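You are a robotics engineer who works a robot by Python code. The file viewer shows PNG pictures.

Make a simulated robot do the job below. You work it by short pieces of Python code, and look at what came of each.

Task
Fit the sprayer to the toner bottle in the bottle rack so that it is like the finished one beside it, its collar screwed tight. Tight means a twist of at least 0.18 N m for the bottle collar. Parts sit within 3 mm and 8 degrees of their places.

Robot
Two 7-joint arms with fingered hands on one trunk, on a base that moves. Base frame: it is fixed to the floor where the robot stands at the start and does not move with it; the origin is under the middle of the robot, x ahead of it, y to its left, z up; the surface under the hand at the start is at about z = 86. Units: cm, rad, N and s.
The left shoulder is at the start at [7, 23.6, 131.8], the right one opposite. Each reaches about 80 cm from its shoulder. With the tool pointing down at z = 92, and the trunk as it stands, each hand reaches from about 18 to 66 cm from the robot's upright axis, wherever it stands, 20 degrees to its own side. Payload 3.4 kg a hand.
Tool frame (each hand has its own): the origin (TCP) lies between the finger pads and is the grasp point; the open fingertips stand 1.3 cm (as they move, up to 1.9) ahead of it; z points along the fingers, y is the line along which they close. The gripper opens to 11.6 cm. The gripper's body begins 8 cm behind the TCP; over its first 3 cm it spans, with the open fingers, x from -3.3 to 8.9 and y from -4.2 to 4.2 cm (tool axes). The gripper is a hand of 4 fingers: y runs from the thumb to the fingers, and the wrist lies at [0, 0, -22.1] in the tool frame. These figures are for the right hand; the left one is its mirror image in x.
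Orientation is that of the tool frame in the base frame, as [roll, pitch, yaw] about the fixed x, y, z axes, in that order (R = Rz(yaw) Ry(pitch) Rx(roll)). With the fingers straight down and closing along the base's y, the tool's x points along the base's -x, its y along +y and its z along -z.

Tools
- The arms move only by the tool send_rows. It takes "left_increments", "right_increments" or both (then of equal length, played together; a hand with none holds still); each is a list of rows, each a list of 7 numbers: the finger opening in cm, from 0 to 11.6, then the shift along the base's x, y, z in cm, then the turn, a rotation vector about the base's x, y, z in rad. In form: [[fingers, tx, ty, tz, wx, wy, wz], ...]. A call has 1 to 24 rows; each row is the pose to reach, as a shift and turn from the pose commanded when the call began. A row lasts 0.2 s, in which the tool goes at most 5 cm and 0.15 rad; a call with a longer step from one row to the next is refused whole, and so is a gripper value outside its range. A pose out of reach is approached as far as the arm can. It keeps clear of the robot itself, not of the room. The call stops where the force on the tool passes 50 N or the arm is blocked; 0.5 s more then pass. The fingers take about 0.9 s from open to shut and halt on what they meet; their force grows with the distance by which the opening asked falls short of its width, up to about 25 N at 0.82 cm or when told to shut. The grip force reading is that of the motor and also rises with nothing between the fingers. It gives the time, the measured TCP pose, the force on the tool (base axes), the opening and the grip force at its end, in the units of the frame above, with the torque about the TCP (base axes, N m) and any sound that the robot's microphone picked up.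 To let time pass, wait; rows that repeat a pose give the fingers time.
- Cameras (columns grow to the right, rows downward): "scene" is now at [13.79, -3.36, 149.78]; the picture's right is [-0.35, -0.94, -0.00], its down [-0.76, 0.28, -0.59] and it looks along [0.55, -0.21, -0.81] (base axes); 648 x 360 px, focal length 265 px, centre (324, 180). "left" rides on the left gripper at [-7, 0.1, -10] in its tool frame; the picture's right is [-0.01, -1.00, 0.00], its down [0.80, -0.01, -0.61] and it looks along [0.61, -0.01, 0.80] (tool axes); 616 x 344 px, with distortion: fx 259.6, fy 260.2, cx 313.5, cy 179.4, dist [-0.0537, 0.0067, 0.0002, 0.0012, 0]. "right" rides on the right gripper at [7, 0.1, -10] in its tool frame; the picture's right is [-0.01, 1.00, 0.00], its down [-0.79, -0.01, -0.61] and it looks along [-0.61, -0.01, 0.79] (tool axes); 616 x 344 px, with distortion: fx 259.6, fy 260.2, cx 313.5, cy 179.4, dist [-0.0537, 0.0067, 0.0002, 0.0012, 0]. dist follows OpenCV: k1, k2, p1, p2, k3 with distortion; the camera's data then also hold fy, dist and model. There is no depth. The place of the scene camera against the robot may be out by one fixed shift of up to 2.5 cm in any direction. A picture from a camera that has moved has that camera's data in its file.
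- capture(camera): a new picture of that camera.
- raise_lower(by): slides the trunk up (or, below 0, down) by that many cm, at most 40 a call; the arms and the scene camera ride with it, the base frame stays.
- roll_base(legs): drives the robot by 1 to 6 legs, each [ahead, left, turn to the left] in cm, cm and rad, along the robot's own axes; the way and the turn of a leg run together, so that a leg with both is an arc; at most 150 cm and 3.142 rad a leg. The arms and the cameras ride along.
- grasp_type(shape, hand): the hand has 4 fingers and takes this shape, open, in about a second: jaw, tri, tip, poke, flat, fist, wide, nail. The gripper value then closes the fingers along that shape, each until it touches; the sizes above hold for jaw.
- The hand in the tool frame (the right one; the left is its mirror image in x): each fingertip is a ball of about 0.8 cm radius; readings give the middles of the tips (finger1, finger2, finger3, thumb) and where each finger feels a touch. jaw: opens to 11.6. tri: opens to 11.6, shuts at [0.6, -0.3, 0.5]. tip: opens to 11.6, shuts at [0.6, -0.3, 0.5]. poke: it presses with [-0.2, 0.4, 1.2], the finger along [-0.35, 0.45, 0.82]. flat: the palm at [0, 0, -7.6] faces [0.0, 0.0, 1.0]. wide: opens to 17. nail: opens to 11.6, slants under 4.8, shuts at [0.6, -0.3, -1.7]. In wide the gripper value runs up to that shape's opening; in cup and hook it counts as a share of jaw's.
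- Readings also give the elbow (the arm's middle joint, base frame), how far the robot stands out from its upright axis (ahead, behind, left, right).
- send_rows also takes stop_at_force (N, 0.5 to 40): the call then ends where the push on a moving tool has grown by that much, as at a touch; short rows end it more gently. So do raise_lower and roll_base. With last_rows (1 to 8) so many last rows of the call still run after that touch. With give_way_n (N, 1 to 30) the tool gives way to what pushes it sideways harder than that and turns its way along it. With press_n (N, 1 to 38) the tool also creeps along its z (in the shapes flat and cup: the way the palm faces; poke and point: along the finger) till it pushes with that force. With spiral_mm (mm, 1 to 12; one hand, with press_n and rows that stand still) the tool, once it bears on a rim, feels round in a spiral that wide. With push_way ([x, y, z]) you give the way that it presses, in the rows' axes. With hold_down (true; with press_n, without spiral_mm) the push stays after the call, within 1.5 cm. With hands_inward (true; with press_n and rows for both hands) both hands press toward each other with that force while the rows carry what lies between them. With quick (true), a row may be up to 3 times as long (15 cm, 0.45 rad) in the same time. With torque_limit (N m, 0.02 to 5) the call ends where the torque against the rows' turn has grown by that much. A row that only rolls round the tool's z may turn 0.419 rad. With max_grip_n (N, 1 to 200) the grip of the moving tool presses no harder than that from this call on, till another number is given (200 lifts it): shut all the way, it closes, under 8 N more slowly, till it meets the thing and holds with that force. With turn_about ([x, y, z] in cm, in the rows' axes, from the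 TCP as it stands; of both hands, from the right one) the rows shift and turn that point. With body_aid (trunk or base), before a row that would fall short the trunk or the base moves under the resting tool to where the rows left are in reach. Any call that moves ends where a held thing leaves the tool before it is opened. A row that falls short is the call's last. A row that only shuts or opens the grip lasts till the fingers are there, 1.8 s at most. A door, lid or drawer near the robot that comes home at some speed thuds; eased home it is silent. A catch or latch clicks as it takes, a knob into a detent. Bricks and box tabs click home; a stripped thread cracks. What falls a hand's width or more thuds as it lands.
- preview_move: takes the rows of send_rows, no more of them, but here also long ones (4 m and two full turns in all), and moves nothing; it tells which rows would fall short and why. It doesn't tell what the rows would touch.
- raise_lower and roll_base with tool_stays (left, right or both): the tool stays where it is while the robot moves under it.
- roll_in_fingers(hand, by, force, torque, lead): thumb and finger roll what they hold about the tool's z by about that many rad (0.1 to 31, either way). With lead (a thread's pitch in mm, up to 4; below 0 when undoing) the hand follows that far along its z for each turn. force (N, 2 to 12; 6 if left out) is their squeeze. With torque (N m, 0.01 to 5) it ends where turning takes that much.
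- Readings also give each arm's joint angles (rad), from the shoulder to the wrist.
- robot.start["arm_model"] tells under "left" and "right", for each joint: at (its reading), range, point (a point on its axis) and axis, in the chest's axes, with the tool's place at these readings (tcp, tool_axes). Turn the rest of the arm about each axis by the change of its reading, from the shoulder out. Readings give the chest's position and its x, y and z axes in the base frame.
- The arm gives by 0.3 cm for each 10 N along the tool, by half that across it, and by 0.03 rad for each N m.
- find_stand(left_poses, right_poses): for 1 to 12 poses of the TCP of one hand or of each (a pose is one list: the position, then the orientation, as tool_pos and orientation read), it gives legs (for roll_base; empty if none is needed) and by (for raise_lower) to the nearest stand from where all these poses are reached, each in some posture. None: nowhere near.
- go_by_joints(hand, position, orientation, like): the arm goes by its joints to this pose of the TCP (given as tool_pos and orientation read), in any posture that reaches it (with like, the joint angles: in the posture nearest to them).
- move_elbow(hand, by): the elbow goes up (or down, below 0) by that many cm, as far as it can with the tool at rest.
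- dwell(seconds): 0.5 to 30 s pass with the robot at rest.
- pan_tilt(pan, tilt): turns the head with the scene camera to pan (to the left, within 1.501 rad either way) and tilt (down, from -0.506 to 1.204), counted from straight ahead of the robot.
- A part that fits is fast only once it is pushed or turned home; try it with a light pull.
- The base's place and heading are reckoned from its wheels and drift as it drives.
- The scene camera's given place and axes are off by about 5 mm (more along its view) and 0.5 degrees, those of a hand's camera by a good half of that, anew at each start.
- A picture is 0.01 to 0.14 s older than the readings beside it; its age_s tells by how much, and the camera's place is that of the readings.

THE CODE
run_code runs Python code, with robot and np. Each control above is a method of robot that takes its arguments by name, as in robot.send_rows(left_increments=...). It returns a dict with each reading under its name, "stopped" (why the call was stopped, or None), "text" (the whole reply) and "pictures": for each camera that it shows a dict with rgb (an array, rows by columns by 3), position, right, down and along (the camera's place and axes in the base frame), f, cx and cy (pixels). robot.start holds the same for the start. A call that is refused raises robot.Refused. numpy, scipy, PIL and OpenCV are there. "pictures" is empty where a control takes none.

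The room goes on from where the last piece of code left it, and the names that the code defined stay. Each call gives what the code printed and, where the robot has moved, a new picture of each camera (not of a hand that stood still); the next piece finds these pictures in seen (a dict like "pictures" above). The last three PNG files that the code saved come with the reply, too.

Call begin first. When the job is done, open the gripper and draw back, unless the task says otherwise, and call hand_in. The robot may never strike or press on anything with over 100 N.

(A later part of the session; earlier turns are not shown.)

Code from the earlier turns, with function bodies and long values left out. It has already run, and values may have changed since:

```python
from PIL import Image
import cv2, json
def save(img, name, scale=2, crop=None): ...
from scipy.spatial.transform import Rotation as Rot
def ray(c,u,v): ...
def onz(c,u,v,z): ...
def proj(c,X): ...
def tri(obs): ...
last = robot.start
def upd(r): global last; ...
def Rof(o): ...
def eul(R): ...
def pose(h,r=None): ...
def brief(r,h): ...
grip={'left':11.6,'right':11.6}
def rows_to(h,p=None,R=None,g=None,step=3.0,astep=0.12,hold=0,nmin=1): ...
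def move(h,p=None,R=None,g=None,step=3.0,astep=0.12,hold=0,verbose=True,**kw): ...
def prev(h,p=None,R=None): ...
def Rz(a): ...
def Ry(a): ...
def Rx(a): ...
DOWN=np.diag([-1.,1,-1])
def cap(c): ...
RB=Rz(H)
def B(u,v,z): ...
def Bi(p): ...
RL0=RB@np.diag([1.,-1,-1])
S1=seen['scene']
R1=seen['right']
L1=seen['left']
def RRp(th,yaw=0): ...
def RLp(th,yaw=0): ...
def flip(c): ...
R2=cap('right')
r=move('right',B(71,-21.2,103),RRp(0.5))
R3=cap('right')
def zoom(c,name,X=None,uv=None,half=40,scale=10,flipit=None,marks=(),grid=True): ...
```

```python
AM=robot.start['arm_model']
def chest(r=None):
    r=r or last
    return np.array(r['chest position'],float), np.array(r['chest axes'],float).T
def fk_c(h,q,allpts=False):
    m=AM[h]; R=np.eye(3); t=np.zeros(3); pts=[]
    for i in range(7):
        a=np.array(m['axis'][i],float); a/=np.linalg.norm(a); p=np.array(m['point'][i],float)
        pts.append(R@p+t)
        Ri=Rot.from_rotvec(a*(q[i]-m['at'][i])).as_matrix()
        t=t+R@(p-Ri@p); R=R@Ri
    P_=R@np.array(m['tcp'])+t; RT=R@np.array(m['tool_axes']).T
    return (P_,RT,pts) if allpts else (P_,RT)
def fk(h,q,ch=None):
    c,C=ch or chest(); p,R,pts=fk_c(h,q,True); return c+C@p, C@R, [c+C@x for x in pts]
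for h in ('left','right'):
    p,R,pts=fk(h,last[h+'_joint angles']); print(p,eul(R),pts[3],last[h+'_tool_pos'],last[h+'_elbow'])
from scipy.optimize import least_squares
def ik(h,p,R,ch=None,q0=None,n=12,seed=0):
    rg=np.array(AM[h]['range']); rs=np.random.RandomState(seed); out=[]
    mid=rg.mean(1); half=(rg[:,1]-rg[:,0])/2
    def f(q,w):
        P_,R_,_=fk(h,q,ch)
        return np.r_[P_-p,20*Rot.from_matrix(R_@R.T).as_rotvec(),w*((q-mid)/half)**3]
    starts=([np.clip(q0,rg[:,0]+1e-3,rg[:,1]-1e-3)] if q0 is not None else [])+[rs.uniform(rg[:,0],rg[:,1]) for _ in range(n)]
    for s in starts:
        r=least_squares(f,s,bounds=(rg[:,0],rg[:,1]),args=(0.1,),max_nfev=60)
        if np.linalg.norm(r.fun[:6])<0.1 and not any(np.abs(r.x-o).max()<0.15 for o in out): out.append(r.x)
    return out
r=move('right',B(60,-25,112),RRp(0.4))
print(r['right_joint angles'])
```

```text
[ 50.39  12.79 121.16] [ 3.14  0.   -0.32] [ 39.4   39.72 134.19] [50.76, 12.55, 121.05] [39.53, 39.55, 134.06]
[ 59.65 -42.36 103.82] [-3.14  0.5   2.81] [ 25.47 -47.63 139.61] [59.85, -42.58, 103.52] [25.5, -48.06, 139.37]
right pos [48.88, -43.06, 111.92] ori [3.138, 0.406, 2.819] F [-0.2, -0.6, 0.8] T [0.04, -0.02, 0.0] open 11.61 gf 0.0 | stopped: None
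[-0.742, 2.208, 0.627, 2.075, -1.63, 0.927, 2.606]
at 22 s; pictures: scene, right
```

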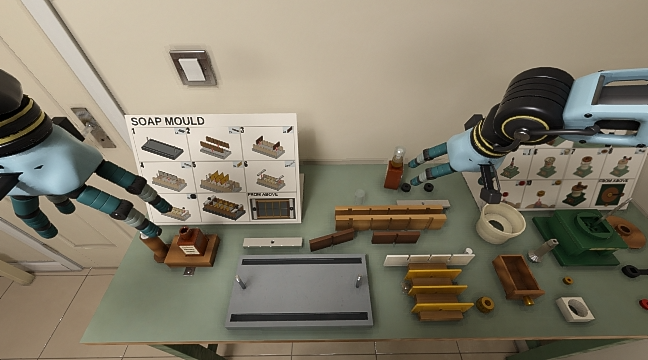

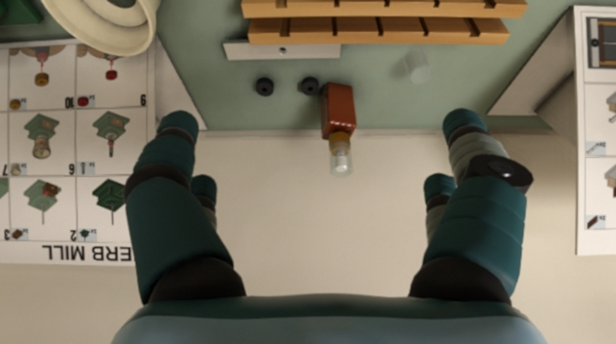

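```python
R4=seen['right']
print('button',Bi(onz(R1,309,130,87.5)),'collar',Bi(onz(R1,312,57,88)))
r=move('right',B(56,-37,108),RRp(0.0))
r=move('right',B(56,-37,101),RRp(0.0))
R5=cap('right')
r=move('right',B(44,-37,101),RRp(0.0))
R6=cap('right')
print(r['right_joint angles'])
save(flip(R5),'a.png',2.5); save(flip(R6),'b.png',2.5)
```

```text
button [ 55.29 -36.87  87.5 ] collar [ 42.71 -36.11  88.  ]
right pos [41.14, -52.87, 108.26] ori [3.141, -0.002, 2.813] F [0.1, -0.3, -0.3] T [0.0, -0.01, 0.0] open 11.61 gf 0.1 | stopped: None
right pos [41.26, -52.95, 100.88] ori [-3.138, -0.001, 2.823] F [-0.9, 0.5, 0.1] T [0.01, -0.02, 0.02] open 11.61 gf 0.1 | stopped: None
right pos [29.89, -49.25, 101.16] ori [3.139, -0.002, 2.812] F [0.1, 0.6, -0.6] T [0.03, 0.01, 0.0] open 11.61 gf 0.0 | stopped: None
[-0.08, 1.77, -0.297, 2.199, -1.628, 1.148, 2.19]
at 27 s; pictures: scene, right, a.png, b.png
```

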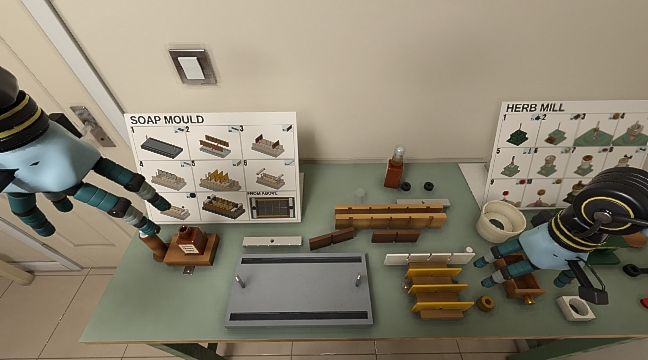

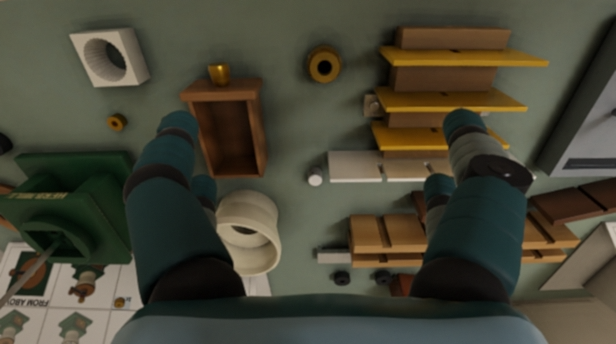

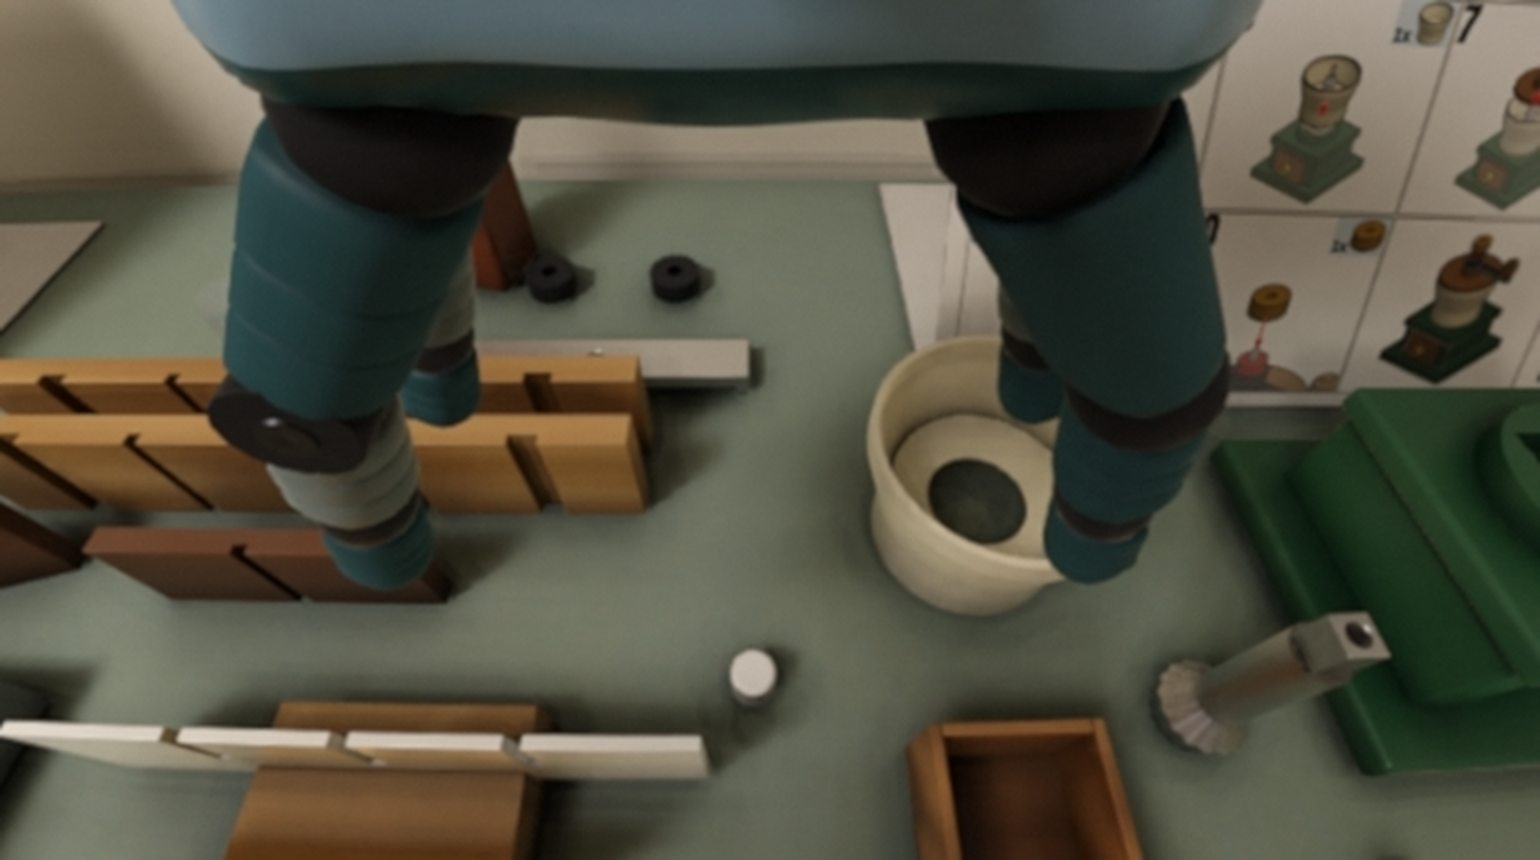

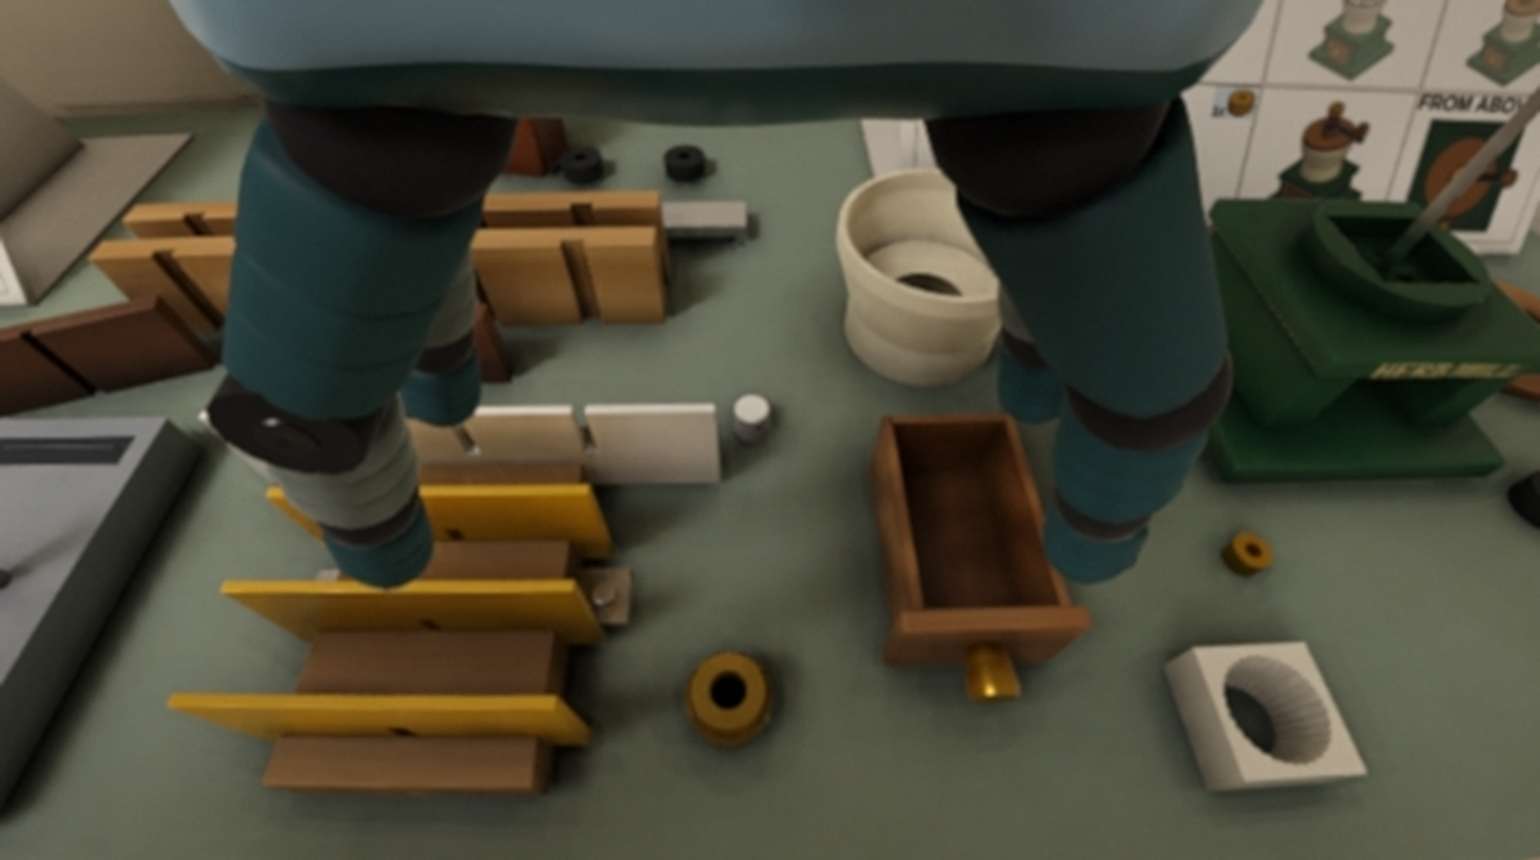

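```python
a=zoom(R5,'a.png',uv=(314,73),half=20,scale=14)
b=zoom(R6,'a.png',uv=(315,176),half=20,scale=14)
Image.fromarray(np.hstack([a,b])).save('a.png')
a=zoom(R6,'b.png',uv=(324,64),half=25,scale=12)
b=zoom(R1,'b.png',uv=(312,57),half=25,scale=12)
Image.fromarray(np.hstack([a,b])).save('b.png')
```

```text
at 27 s; pictures: a.png, b.png
```

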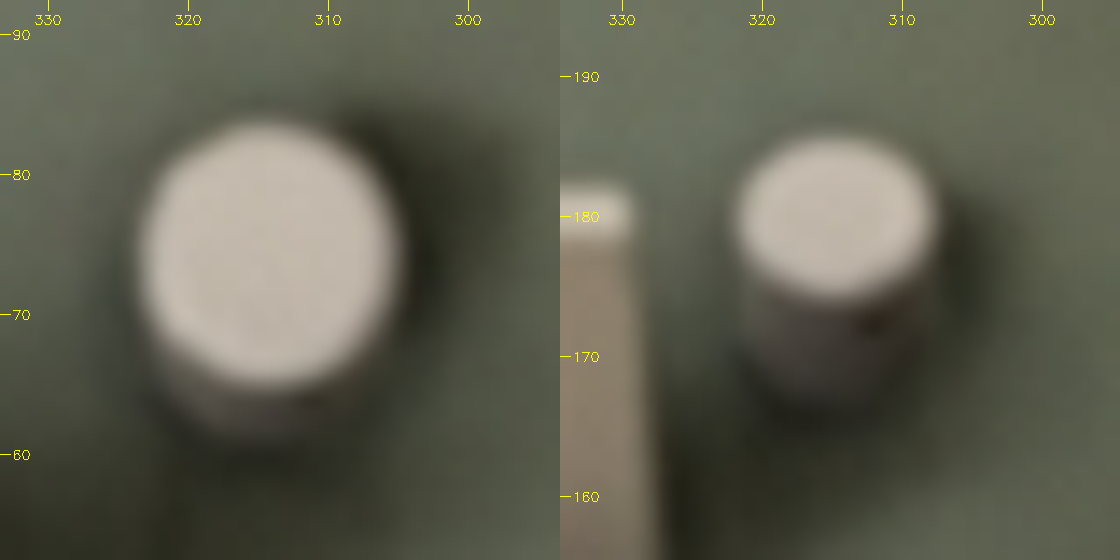

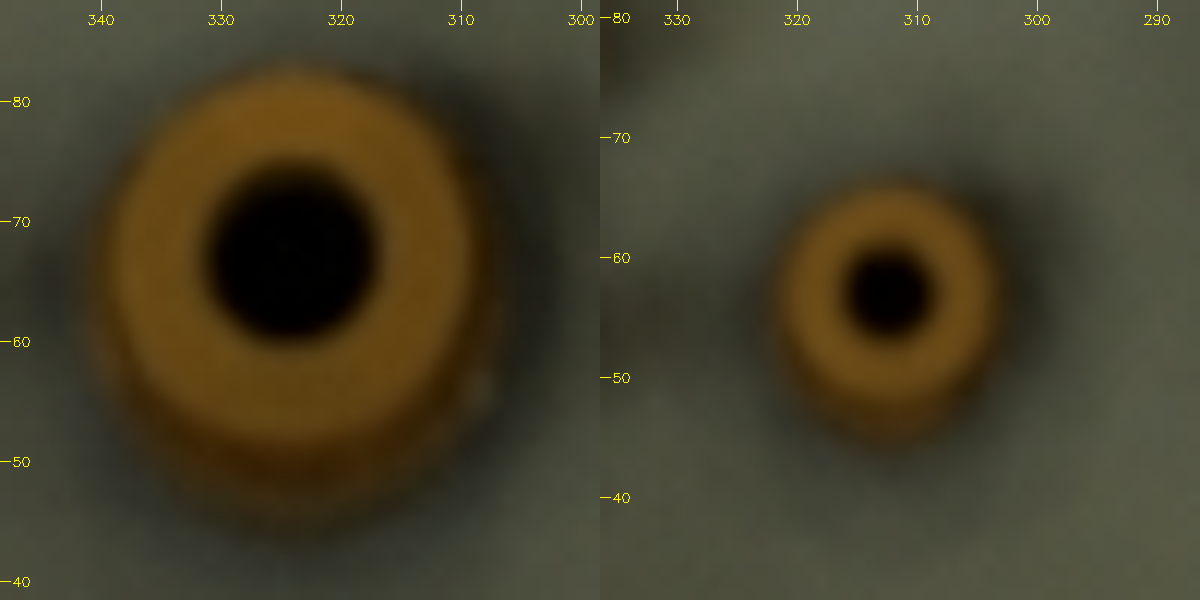

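```python
X,e=tri([(R5,314.2,74.3),(R6,314.8,180.0),(R1,309,130)]); print('button top',Bi(X),e)
X,e=tri([(R5,314.2,74.3),(R6,314.8,180.0)]); print('button top',Bi(X),e); BTN=X
def size(c,X,px): return px*((X-c['position'])@c['along'])/c['f']
print('btn dia',size(R5,X,18.4),size(R6,X,14.2))
print('collar',Bi(onz(R6,324.1,67.3,88.5)),Bi(onz(R1,312.4,57,88.5)))
# drawer corners, etc
def T(o): 
    X,e=tri(o); return Bi(X),e
def f2(x,y,s=2.5): return (615.5-(x+.5)/s, 343.5-(y+.5)/s)
print('wall foot',T([(R5,*f2(647,513)),(R6,*f2(666,322))]))
print('brown foot',T([(R5,*f2(448,602)),(R6,*f2(511,380))]))
print('white div top',T([(R5,*f2(702,736)),(R6,*f2(716,405))]))
print('drawer corner',T([(R5,*f2(925,724)),(R6,*f2(884,417))]))
print('nut',T([(R5,*f2(675,270)),(R6,*f2(685,155))]))
for nm,uv in dict(y1=(588,485),y2=(575,580),y3=(556,696),draw=(903,611)).items():
    print(nm,Bi(onz(R6,*f2(*uv),92)))
print('fin button top',T([(R3,313,180.3),(R2,311,162.2),(R4,341,167)]))
for yaw in (0.8,1.1):
  for th in (0.3,0.5):
    R=RRp(th,yaw); p=B(78.8,-21.3,103)-RB@Rz(yaw)@np.array([7,0,0])
    print(yaw,th,Bi(p),ik('right',p,R,n=5))
```

```text
button top [ 55.44 -36.96  87.01] [0.05, 0.1, 0.12]
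button top [ 55.39 -37.    87.01] [0.05, 0.05]
btn dia 1.6168322160512956 1.6489731826680574
collar [ 42.6  -36.17  88.5 ] [ 42.61 -36.05  88.5 ]
wall foot (array([ 62.57, -32.38,  85.48]), [0.05, 0.05])
brown foot (array([ 58.43, -24.75,  85.63]), [0.04, 0.04])
white div top (array([ 52.58, -35.6 ,  90.94]), [0.07, 0.07])
drawer corner (array([ 53.21, -42.46,  89.14]), [0.15, 0.15])
nut (array([ 77.07, -32.72,  86.75]), [0.09, 0.09])
y1 [ 48.4  -31.47  92.  ]
y2 [ 45.02 -31.54  92.  ]
y3 [ 41.62 -31.5   92.  ]
draw [ 43.92 -41.51  92.  ]
fin button top (array([ 78.54, -21.45, 100.39]), [0.05, 0.03, 0.05])
0.8 0.3 [ 73.92 -26.32 103.  ] [array([ 1.23,  0.62, -1.16,  0.98, -1.77,  1.32,  1.05]), array([ 1.38,  0.65, -1.46,  0.98, -1.55,  1.21,  1.06]), array([ 1.22, -0.34,  1.14,  0.98,  2.31,  1.56,  0.22])]
0.8 0.5 [ 73.92 -26.32 103.  ] [array([ 1.05,  0.72, -0.97,  1.14, -1.76,  1.19,  1.01]), array([ 1.35,  0.8 , -1.5 ,  1.14, -1.42,  0.99,  1.02]), array([ 1.19, -0.37,  1.21,  1.14,  2.48,  1.57,  0.07]), array([ 1.74, -0.29,  2.22,  1.14, -1.45, -1.15,  2.97]), array([ 1.12,  0.76, -1.1 ,  1.14,  1.47, -1.13, -2.12])]
1.1 0.3 [ 75.62 -27.54 103.  ] [array([ 1.39,  0.44, -1.4 ,  0.52, -1.47,  1.33,  0.5 ]), array([ 1.43, -0.11,  1.54,  0.52,  1.96,  1.45,  0.01]), array([ 1.34,  0.42, -1.2 ,  0.52,  1.49, -1.37, -2.64])]
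1.1 0.5 [ 75.62 -27.54 103.  ] [array([ 1.26,  0.56, -1.15,  0.66, -1.48,  1.28,  0.44]), array([ 1.32,  0.58, -1.34,  0.66, -1.32,  1.23,  0.43]), array([ 1.46, -0.11,  1.75,  0.66,  1.99,  1.44, -0.17]), array([ 1.49, -0.1 ,  1.83,  0.66, -1.23, -1.42,  2.96]), array([ 1.22,  0.54, -1.02,  0.66,  1.55, -1.31, -2.7 ])]
at 27 s; pictures: none, as the robot has not moved
```

```python
r=move('right',B(48,-30,112),RRp(0.2,0.5))
print(r['right_joint angles'],Bi(r['right_elbow']))
prev('right',B(66,-27,108),RRp(0.4,0.8))
prev('right',B(73.9,-26.3,104),RRp(0.5,0.8))
```

```text
right pos [36.09, -43.65, 111.97] ori [3.138, 0.202, -2.961] F [0.8, 0.0, -0.1] T [0.03, -0.03, -0.01] open 11.61 gf 0.1 | stopped: None
[-0.068, 1.78, 0.086, 2.316, -1.456, 1.244, 1.822] [ 19.96 -50.33 137.32]
every row is in reach
right fingertips at the last pose, as now bent (base frame): [[49.4, -41.4, 106.7], [52.5, -39.8, 108.2], [58.5, -51.6, 108.3], [55.4, -53.2, 106.8]]
right hand would fall short: row 4 (row 4: joint 1, 2 at its end (1 is at the shoulder); short by 0.8 cm and 0.017 rad; another posture of the arm reaches the last pose; with body_aid the robot looks for a place from which the rows are in reach)
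right fingertips at the last pose, as now bent (base frame): [[57.3, -43.2, 102.6], [60.2, -41.7, 104.4], [66.2, -53.5, 104.4], [63.2, -55.0, 102.6]]
at 28 s; pictures: scene, right
```

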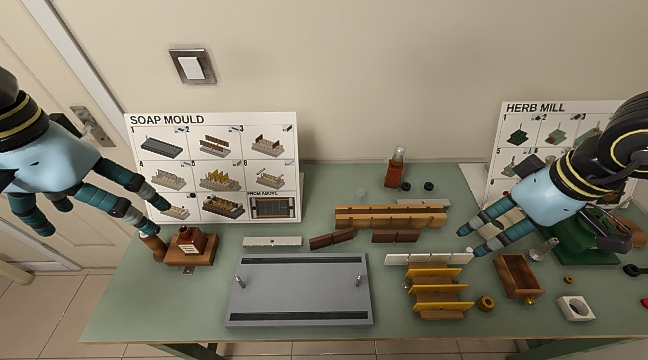

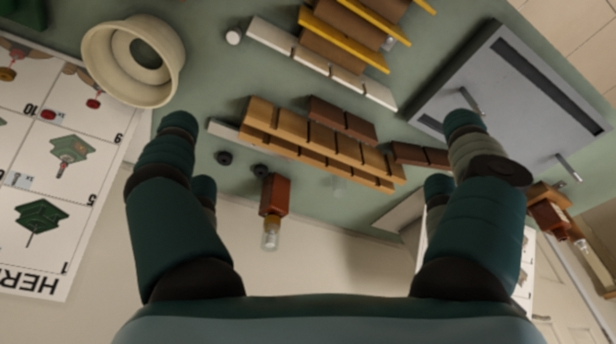

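```python
r=upd(robot.move_elbow(hand='right',by=-9))
print(r['right_joint angles'],Bi(r['right_elbow']))
r=move('right',B(66,-27,108),RRp(0.4,0.8))
print(r['right_joint angles'],Bi(r['right_elbow']))
R7=cap('right')
prev('right',B(73.9,-26.3,104),RRp(0.5,0.8))
zoom(R7,'a.png',X=B(78.54,-21.45,98),half=(40,45),scale=10)
```

```text
[-0.496, 1.614, 0.571, 2.314, -1.543, 1.401, 1.833] [ 20.2  -50.96 132.67]
right pos [53.91, -46.47, 107.97] ori [3.141, 0.397, -2.668] F [-0.6, -0.2, 0.1] T [0.01, -0.02, -0.01] open 11.61 gf 0.0 | stopped: None
[-1.014, 2.243, 0.7, 1.618, -1.061, 0.787, 1.171] [ 33.56 -43.88 139.79]
right hand would fall short: row 2 (row 2: joint 1, 2 at its end (1 is at the shoulder); short by 0.8 cm and 0.0 rad; another posture of the arm reaches the last pose; with body_aid the robot looks for a place from which the rows are in reach)
right fingertips at the last pose, as now bent (base frame): [[57.3, -43.4, 102.6], [60.2, -41.9, 104.5], [66.2, -53.6, 104.5], [63.3, -55.2, 102.7]]
at 32 s; pictures: scene, right, a.png
```

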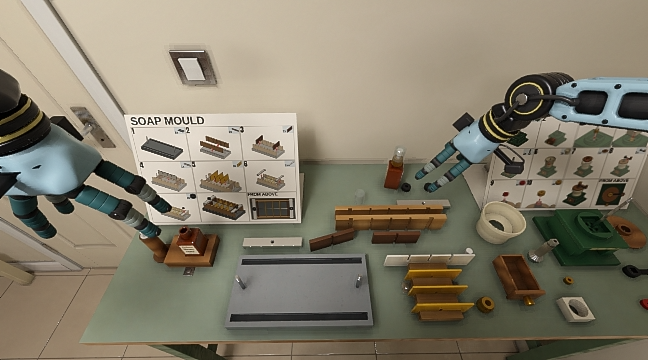

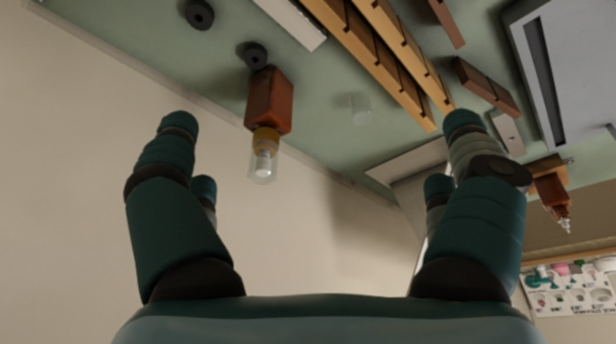

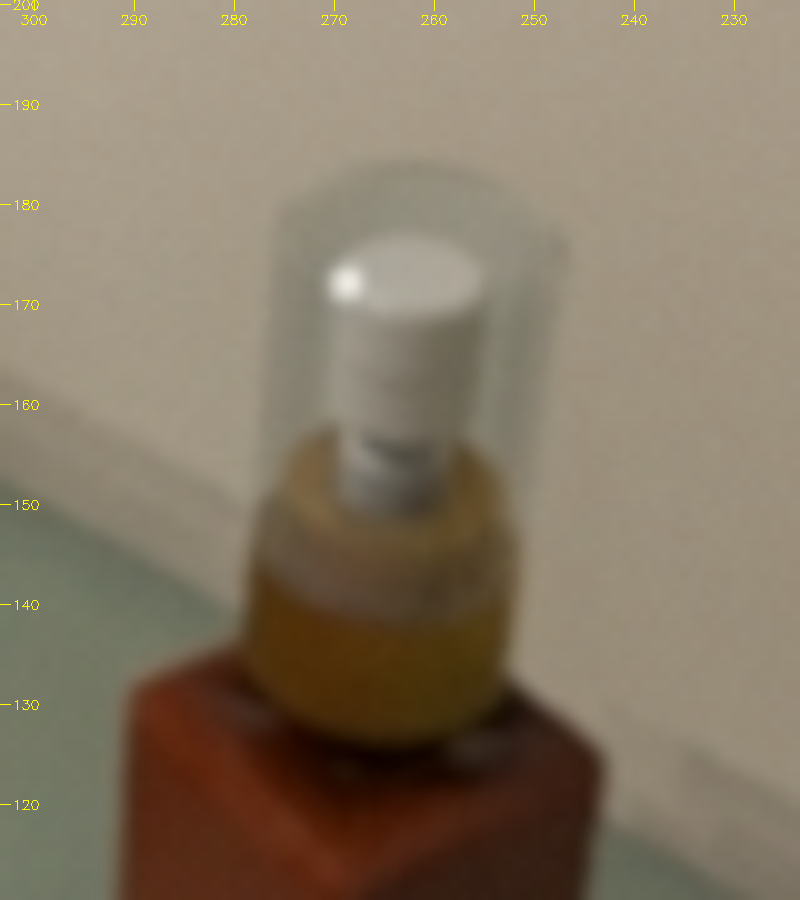

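```python
r=move('right',B(60,-18,110),RRp(0.3,0.0))
r=move('right',B(67,-14,106),RRp(0.4,-0.6))
print(r['right_joint angles'],Bi(r['right_elbow']))
R8=cap('right')
zoom(R8,'a.png',X=B(78.54,-21.45,95),half=(50,55),scale=8)
zoom(L1,'b.png',X=B(78.54,-21.45,95),half=(40,45),scale=10)
```

```text
right pos [51.06, -36.39, 110.04] ori [-3.136, 0.306, 2.817] F [-0.7, 0.1, 1.1] T [0.0, -0.02, -0.01] open 11.61 gf 0.0 | stopped: None
right pos [54.33, -35.64, 108.29] ori [-3.134, 0.336, 2.571] F [-0.4, -0.4, 0.2] T [0.01, 0.01, -0.02] open 11.61 gf 0.0 | stopped: None
[-1.077, 2.56, 0.901, 1.824, -1.607, 1.059, 3.011] [ 38.7  -36.84 141.79]
at 36 s; pictures: scene, right, a.png, b.png
```

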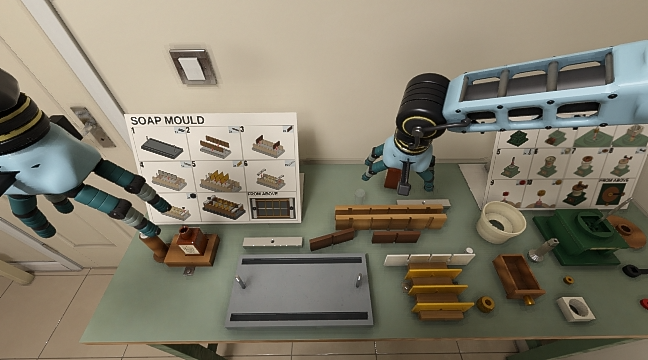

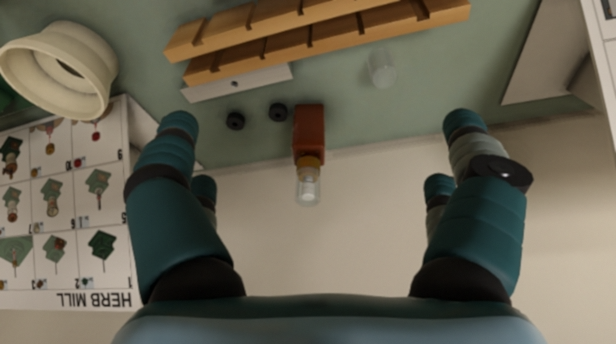

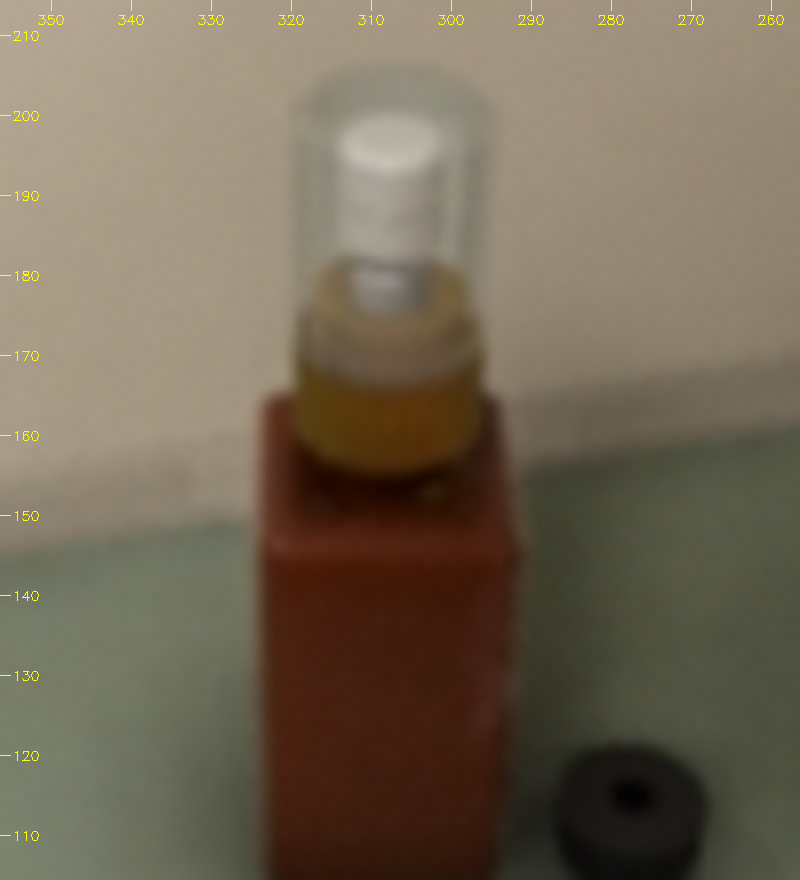

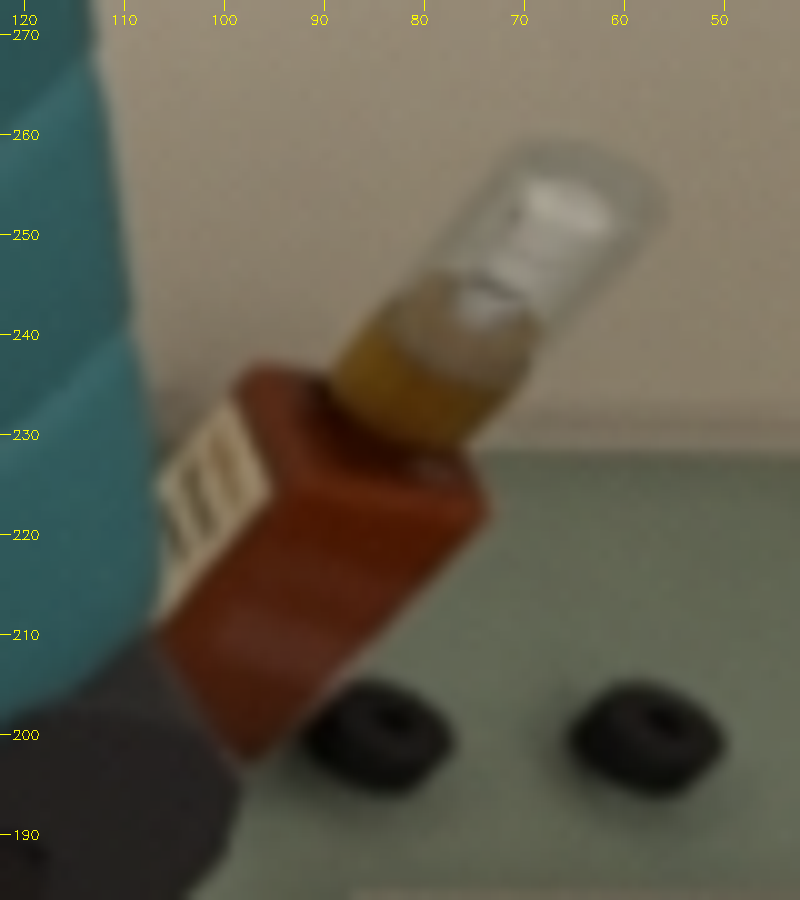

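```python
r=move('right',B(45,-28,114),RRp(0.0,0.2))
print(r['right_joint angles'],Bi(r['right_elbow']))
print('neck',Bi(onz(L1,335,146,97)),'pump',Bi(onz(L1,396,142,100)))
r=move('left',B(48,37,110),RLp(0.3))
print(r['left_joint angles'],Bi(r['left_elbow']))
L2=cap('left')
save(flip(L2),'a.png',2.5)
```

```text
right pos [33.74, -41.05, 114.01] ori [-3.14, 0.002, 3.023] F [0.0, 0.0, 0.8] T [0.02, 0.0, 0.01] open 11.61 gf 0.0 | stopped: None
[-0.597, 1.826, 0.714, 2.307, -1.351, 1.503, 2.248] [ 23.35 -49.85 137.61]
neck [56.57 31.37 97.  ] pump [ 54.1   39.37 100.  ]
left pos [57.24, 19.45, 109.97] ori [3.141, -0.3, -0.326] F [0.2, -0.5, 0.3] T [-0.01, 0.02, -0.02] open 11.58 gf 0.1 | stopped: None
[1.571, 1.777, -1.585, 2.351, -1.751, 1.309, 2.171] [ 14.32  50.98 131.56]
at 40 s; pictures: scene, right, left, a.png
```

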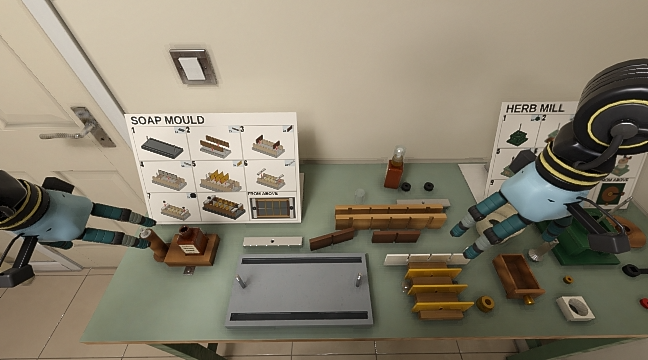

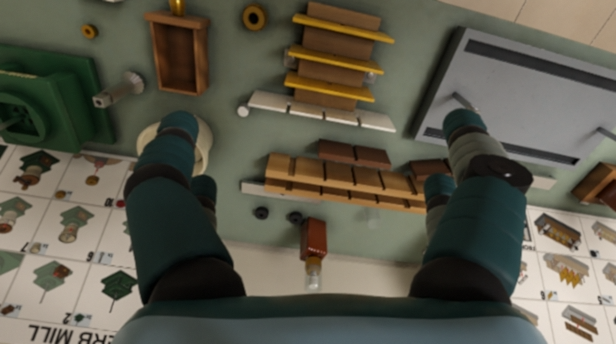

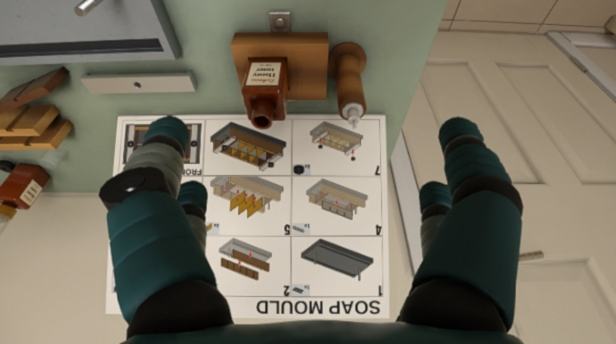

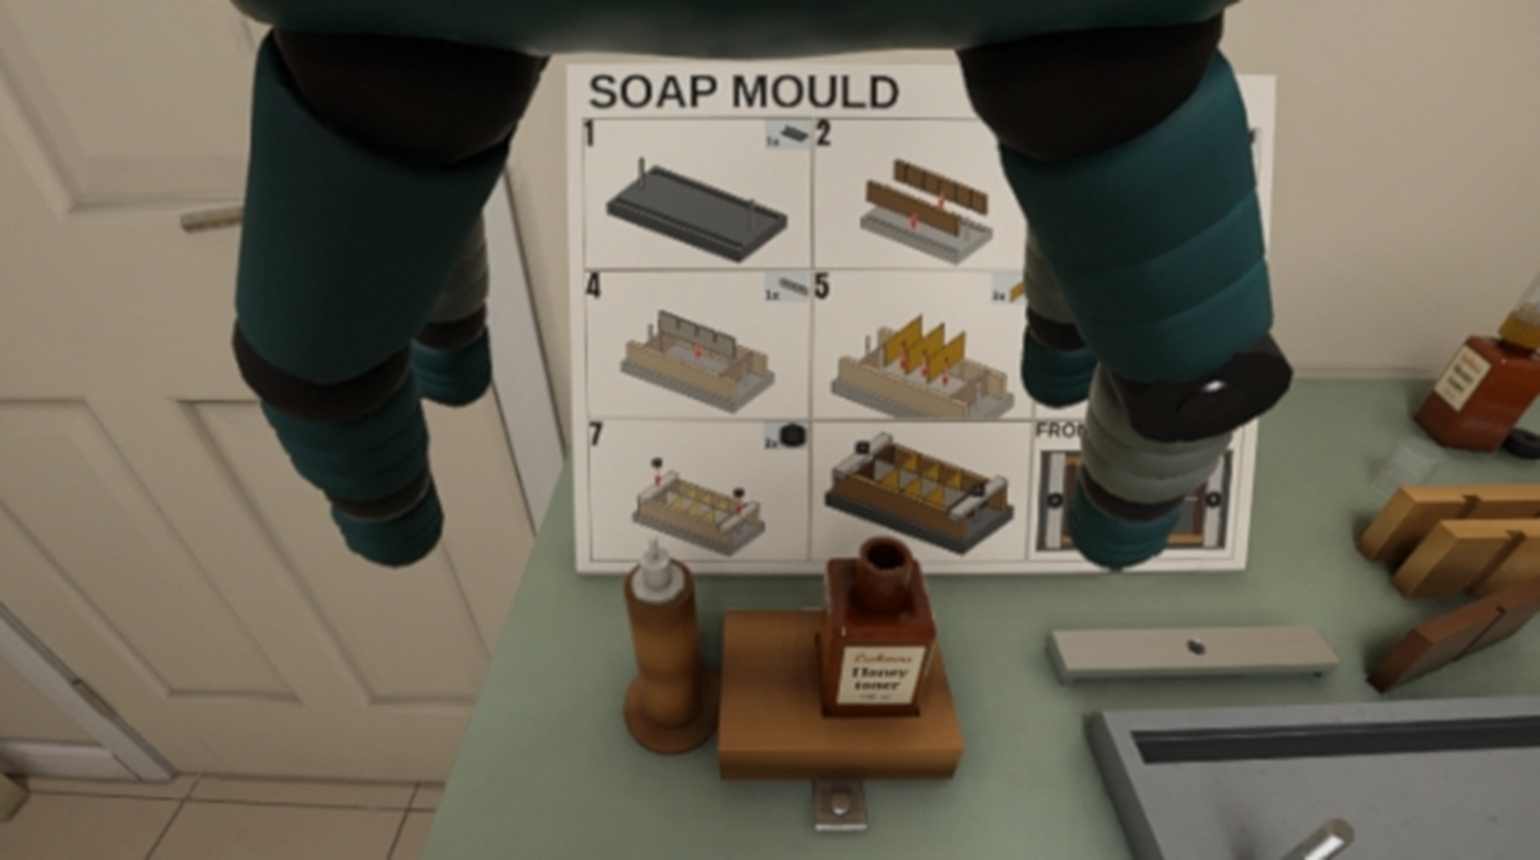

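```python
r=move('left',B(55,36,106),RLp(0.0))
L3=cap('left')
r=move('left',B(51,36,103),RLp(0.4))
r=move('left',B(51,36,100),RLp(0.6))
print(r['left_joint angles'],Bi(r['left_elbow']))
L4=cap('left')
zoom(L3,'a.png',X=B(55.5,35.5,97),half=(85,50),scale=8)
zoom(L4,'b.png',X=B(55.5,35.5,96),half=(95,70),scale=7)
```

```text
left pos [63.62, 16.62, 106.04] ori [-3.139, 0.001, -0.324] F [0.8, -0.3, 0.0] T [-0.01, -0.01, 0.03] open 11.58 gf 0.0 | stopped: None
left pos [59.79, 17.79, 103.01] ori [-3.14, -0.405, -0.321] F [0.5, -0.3, 0.3] T [0.02, 0.0, 0.08] open 11.58 gf 0.0 | stopped: None
left pos [59.94, 17.99, 100.05] ori [3.135, -0.596, -0.322] F [-0.1, 0.3, 1.0] T [-0.03, 0.02, 0.0] open 11.58 gf 0.0 | stopped: None
[1.302, 1.738, -1.838, 2.328, -2.457, 0.737, 2.555] [ 15.29  51.05 131.59]
at 44 s; pictures: scene, left, a.png, b.png
```

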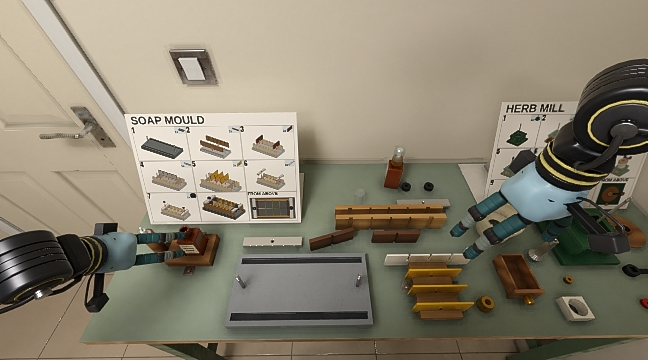

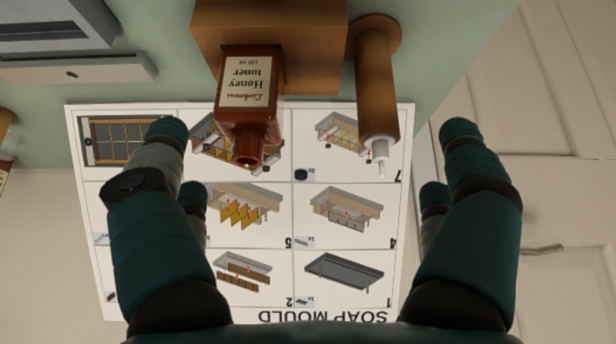

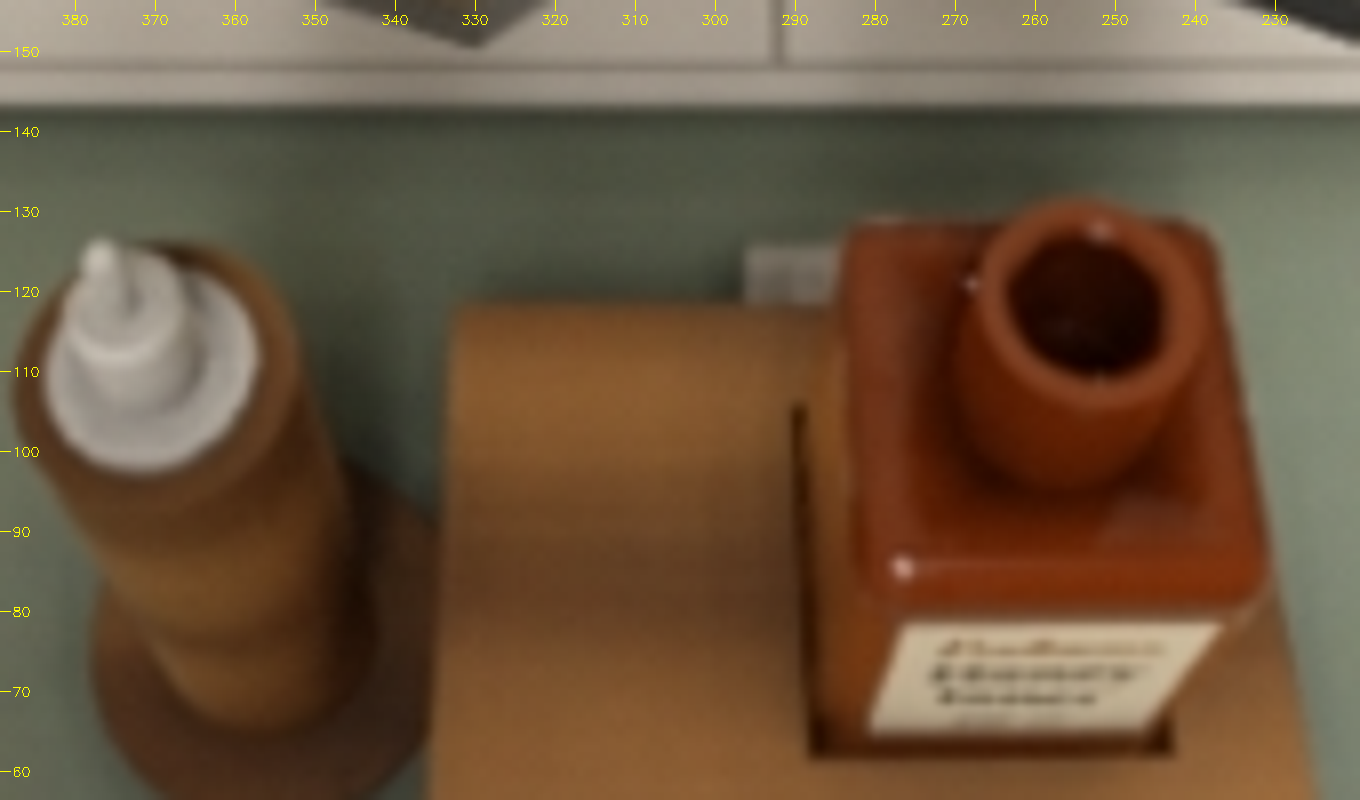

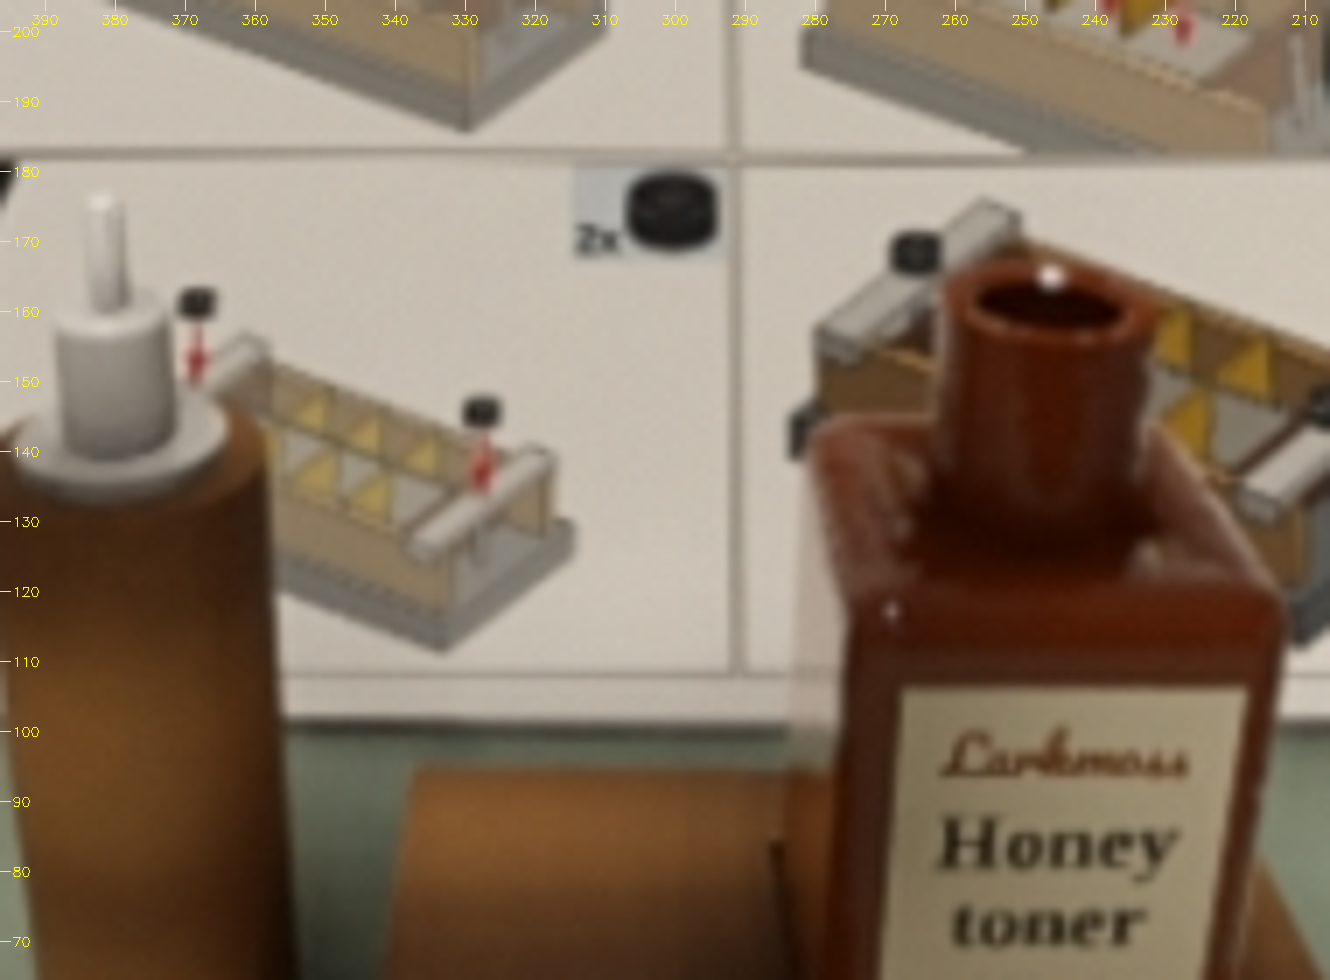

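```python
NECK,e=tri([(L3,253.2,118.2),(L4,246.6,161.2)]); print('neck',Bi(NECK),e,'outer',size(L3,NECK,28.5),size(L4,NECK,31),'inner',size(L3,NECK,19),size(L4,NECK,21))
X,e=tri([(L3,376.8,124.0),(L4,381.8,175.8)]); print('stem top',Bi(X),e,size(L4,X,6))
X,e=tri([(L3,373.8,118.0),(L4,380.5,160.3)]); print('body top',Bi(X),e,size(L4,X,17))
X,e=tri([(L3,370.3,111.6),(L4,379.2,141.5)]); print('flange top',Bi(X),e,size(L4,X,31),size(L3,X,26.5))
print(T([(L3,276.2,78.6),(L4,267.6,106.2)]),T([(L3,236.5,78.6),(L4,218.2,106.2)]))
print('rack back left top',T([(L3,333,118.5),(L4,337.3,95)]))
print('poster foot',[Bi(onz(L3,300,143.2,85.5)),Bi(onz(L4,300,101.5,85.5))])
print('poster top', T([(L2,*f2(568,64)),(L1,411,330)]))
```

```text
neck [56.09 31.62 97.74] [0.04, 0.04] outer 2.1562253022446733 2.132315867907758 inner 1.437483534829782 1.4444720395504167
stem top [56.01 40.86 98.71] [0.06, 0.06] 0.40442621156457353
body top [56.05 40.87 97.56] [0.06, 0.06] 1.172242610248732
flange top [56.16 40.9  96.07] [0.07, 0.07] 2.2058365911644247 2.1544592221383687
(array([54.  , 33.19, 94.71]), [0.05, 0.05]) (array([54.  , 29.95, 94.72]), [0.04, 0.04])
rack back left top (array([59.74, 38.41, 89.53]), [0.02, 0.02])
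poster foot [array([65.13, 34.51, 85.5 ]), array([66.54, 34.57, 85.5 ])]
poster top (array([ 87.63,  48.35, 110.97]), [1.71, 1.71])
at 44 s; pictures: none, as the robot has not moved
```

```python
r=move('left',B(48,38,110),RLp(0.0))
def setg(h,g,n=2,**kw):
    grip[h]=g
    return upd(robot.send_rows(**{h+'_increments':[[g,0,0,0,0,0,0]]*n},**kw))
ims=[]
for sh in ('tri','nail','tip'):
    r=upd(robot.grasp_type(shape=sh,hand='left'))
    print(sh,r['left_opening'],r['left_fingertips'])
    for g in (4.5,3.0,1.2):
        r=setg('left',g); print('  ',g,r['left_opening'],r['left_finger_force'],r['left_fingertips'])
    ims.append(flip(cap('left')))
save(np.vstack(ims),'a.png',1.3)
```

```text
left pos [57.68, 20.51, 109.95] ori [-3.14, -0.005, -0.327] F [0.4, -0.2, -0.6] T [0.02, 0.01, -0.04] open 11.58 gf 0.1 | stopped: None
tri 11.58 [[-1.83, 6.54, 0.56], [1.96, 6.58, 0.49], [1.85, -6.68, 0.5], [-1.92, -6.63, 0.61]]
   4.5 4.14 0.0 [[-1.91, 2.83, 0.46], [1.93, 2.7, 0.36], [1.87, -2.76, 0.41], [-1.84, -2.75, 0.38]]
   3.0 2.89 0.2 [[-1.89, 2.22, 0.36], [1.9, 2.23, 0.46], [1.92, -2.16, 0.35], [-1.89, -2.38, 0.43]]
   1.2 1.22 0.0 [[-1.92, 1.32, 0.4], [1.88, 1.28, 0.43], [1.92, -1.3, 0.39], [-1.88, -1.39, 0.41]]
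nail 11.5 [[-1.85, 6.4, 0.52], [1.86, 6.4, 0.51], [1.9, -6.43, 0.59], [-1.93, -6.55, 0.49]]
   4.5 4.43 0.0 [[-1.95, 2.75, -1.49], [1.88, 2.81, -1.53], [1.89, -2.81, -1.55], [-1.97, -2.65, -1.48]]
   3.0 3.03 0.1 [[-1.9, 2.17, -1.8], [1.88, 2.21, -1.79], [1.91, -2.13, -1.79], [-1.98, -2.29, -1.78]]
   1.2 1.32 0.0 [[-1.91, 1.21, -1.76], [1.95, 1.29, -1.82], [1.87, -1.31, -1.81], [-1.88, -1.41, -1.71]]
tip 11.49 [[-1.86, 6.31, 0.58], [1.92, 6.28, 0.66], [1.86, -6.25, 0.62], [-1.9, -6.33, 0.65]]
   4.5 4.47 0.0 [[-1.93, 3.07, 0.4], [1.92, 3.04, 0.47], [1.87, -2.95, 0.39], [-1.89, -3.07, 0.48]]
   3.0 2.88 0.1 [[-1.84, 2.18, 0.46], [1.93, 2.13, 0.53], [1.96, -2.22, 0.49], [-1.92, -2.25, 0.51]]
   1.2 1.19 0.0 [[-1.93, 1.23, 0.38], [1.91, 1.3, 0.51], [1.89, -1.28, 0.5], [-1.92, -1.45, 0.37]]
at 62 s; pictures: scene, left, a.png
```

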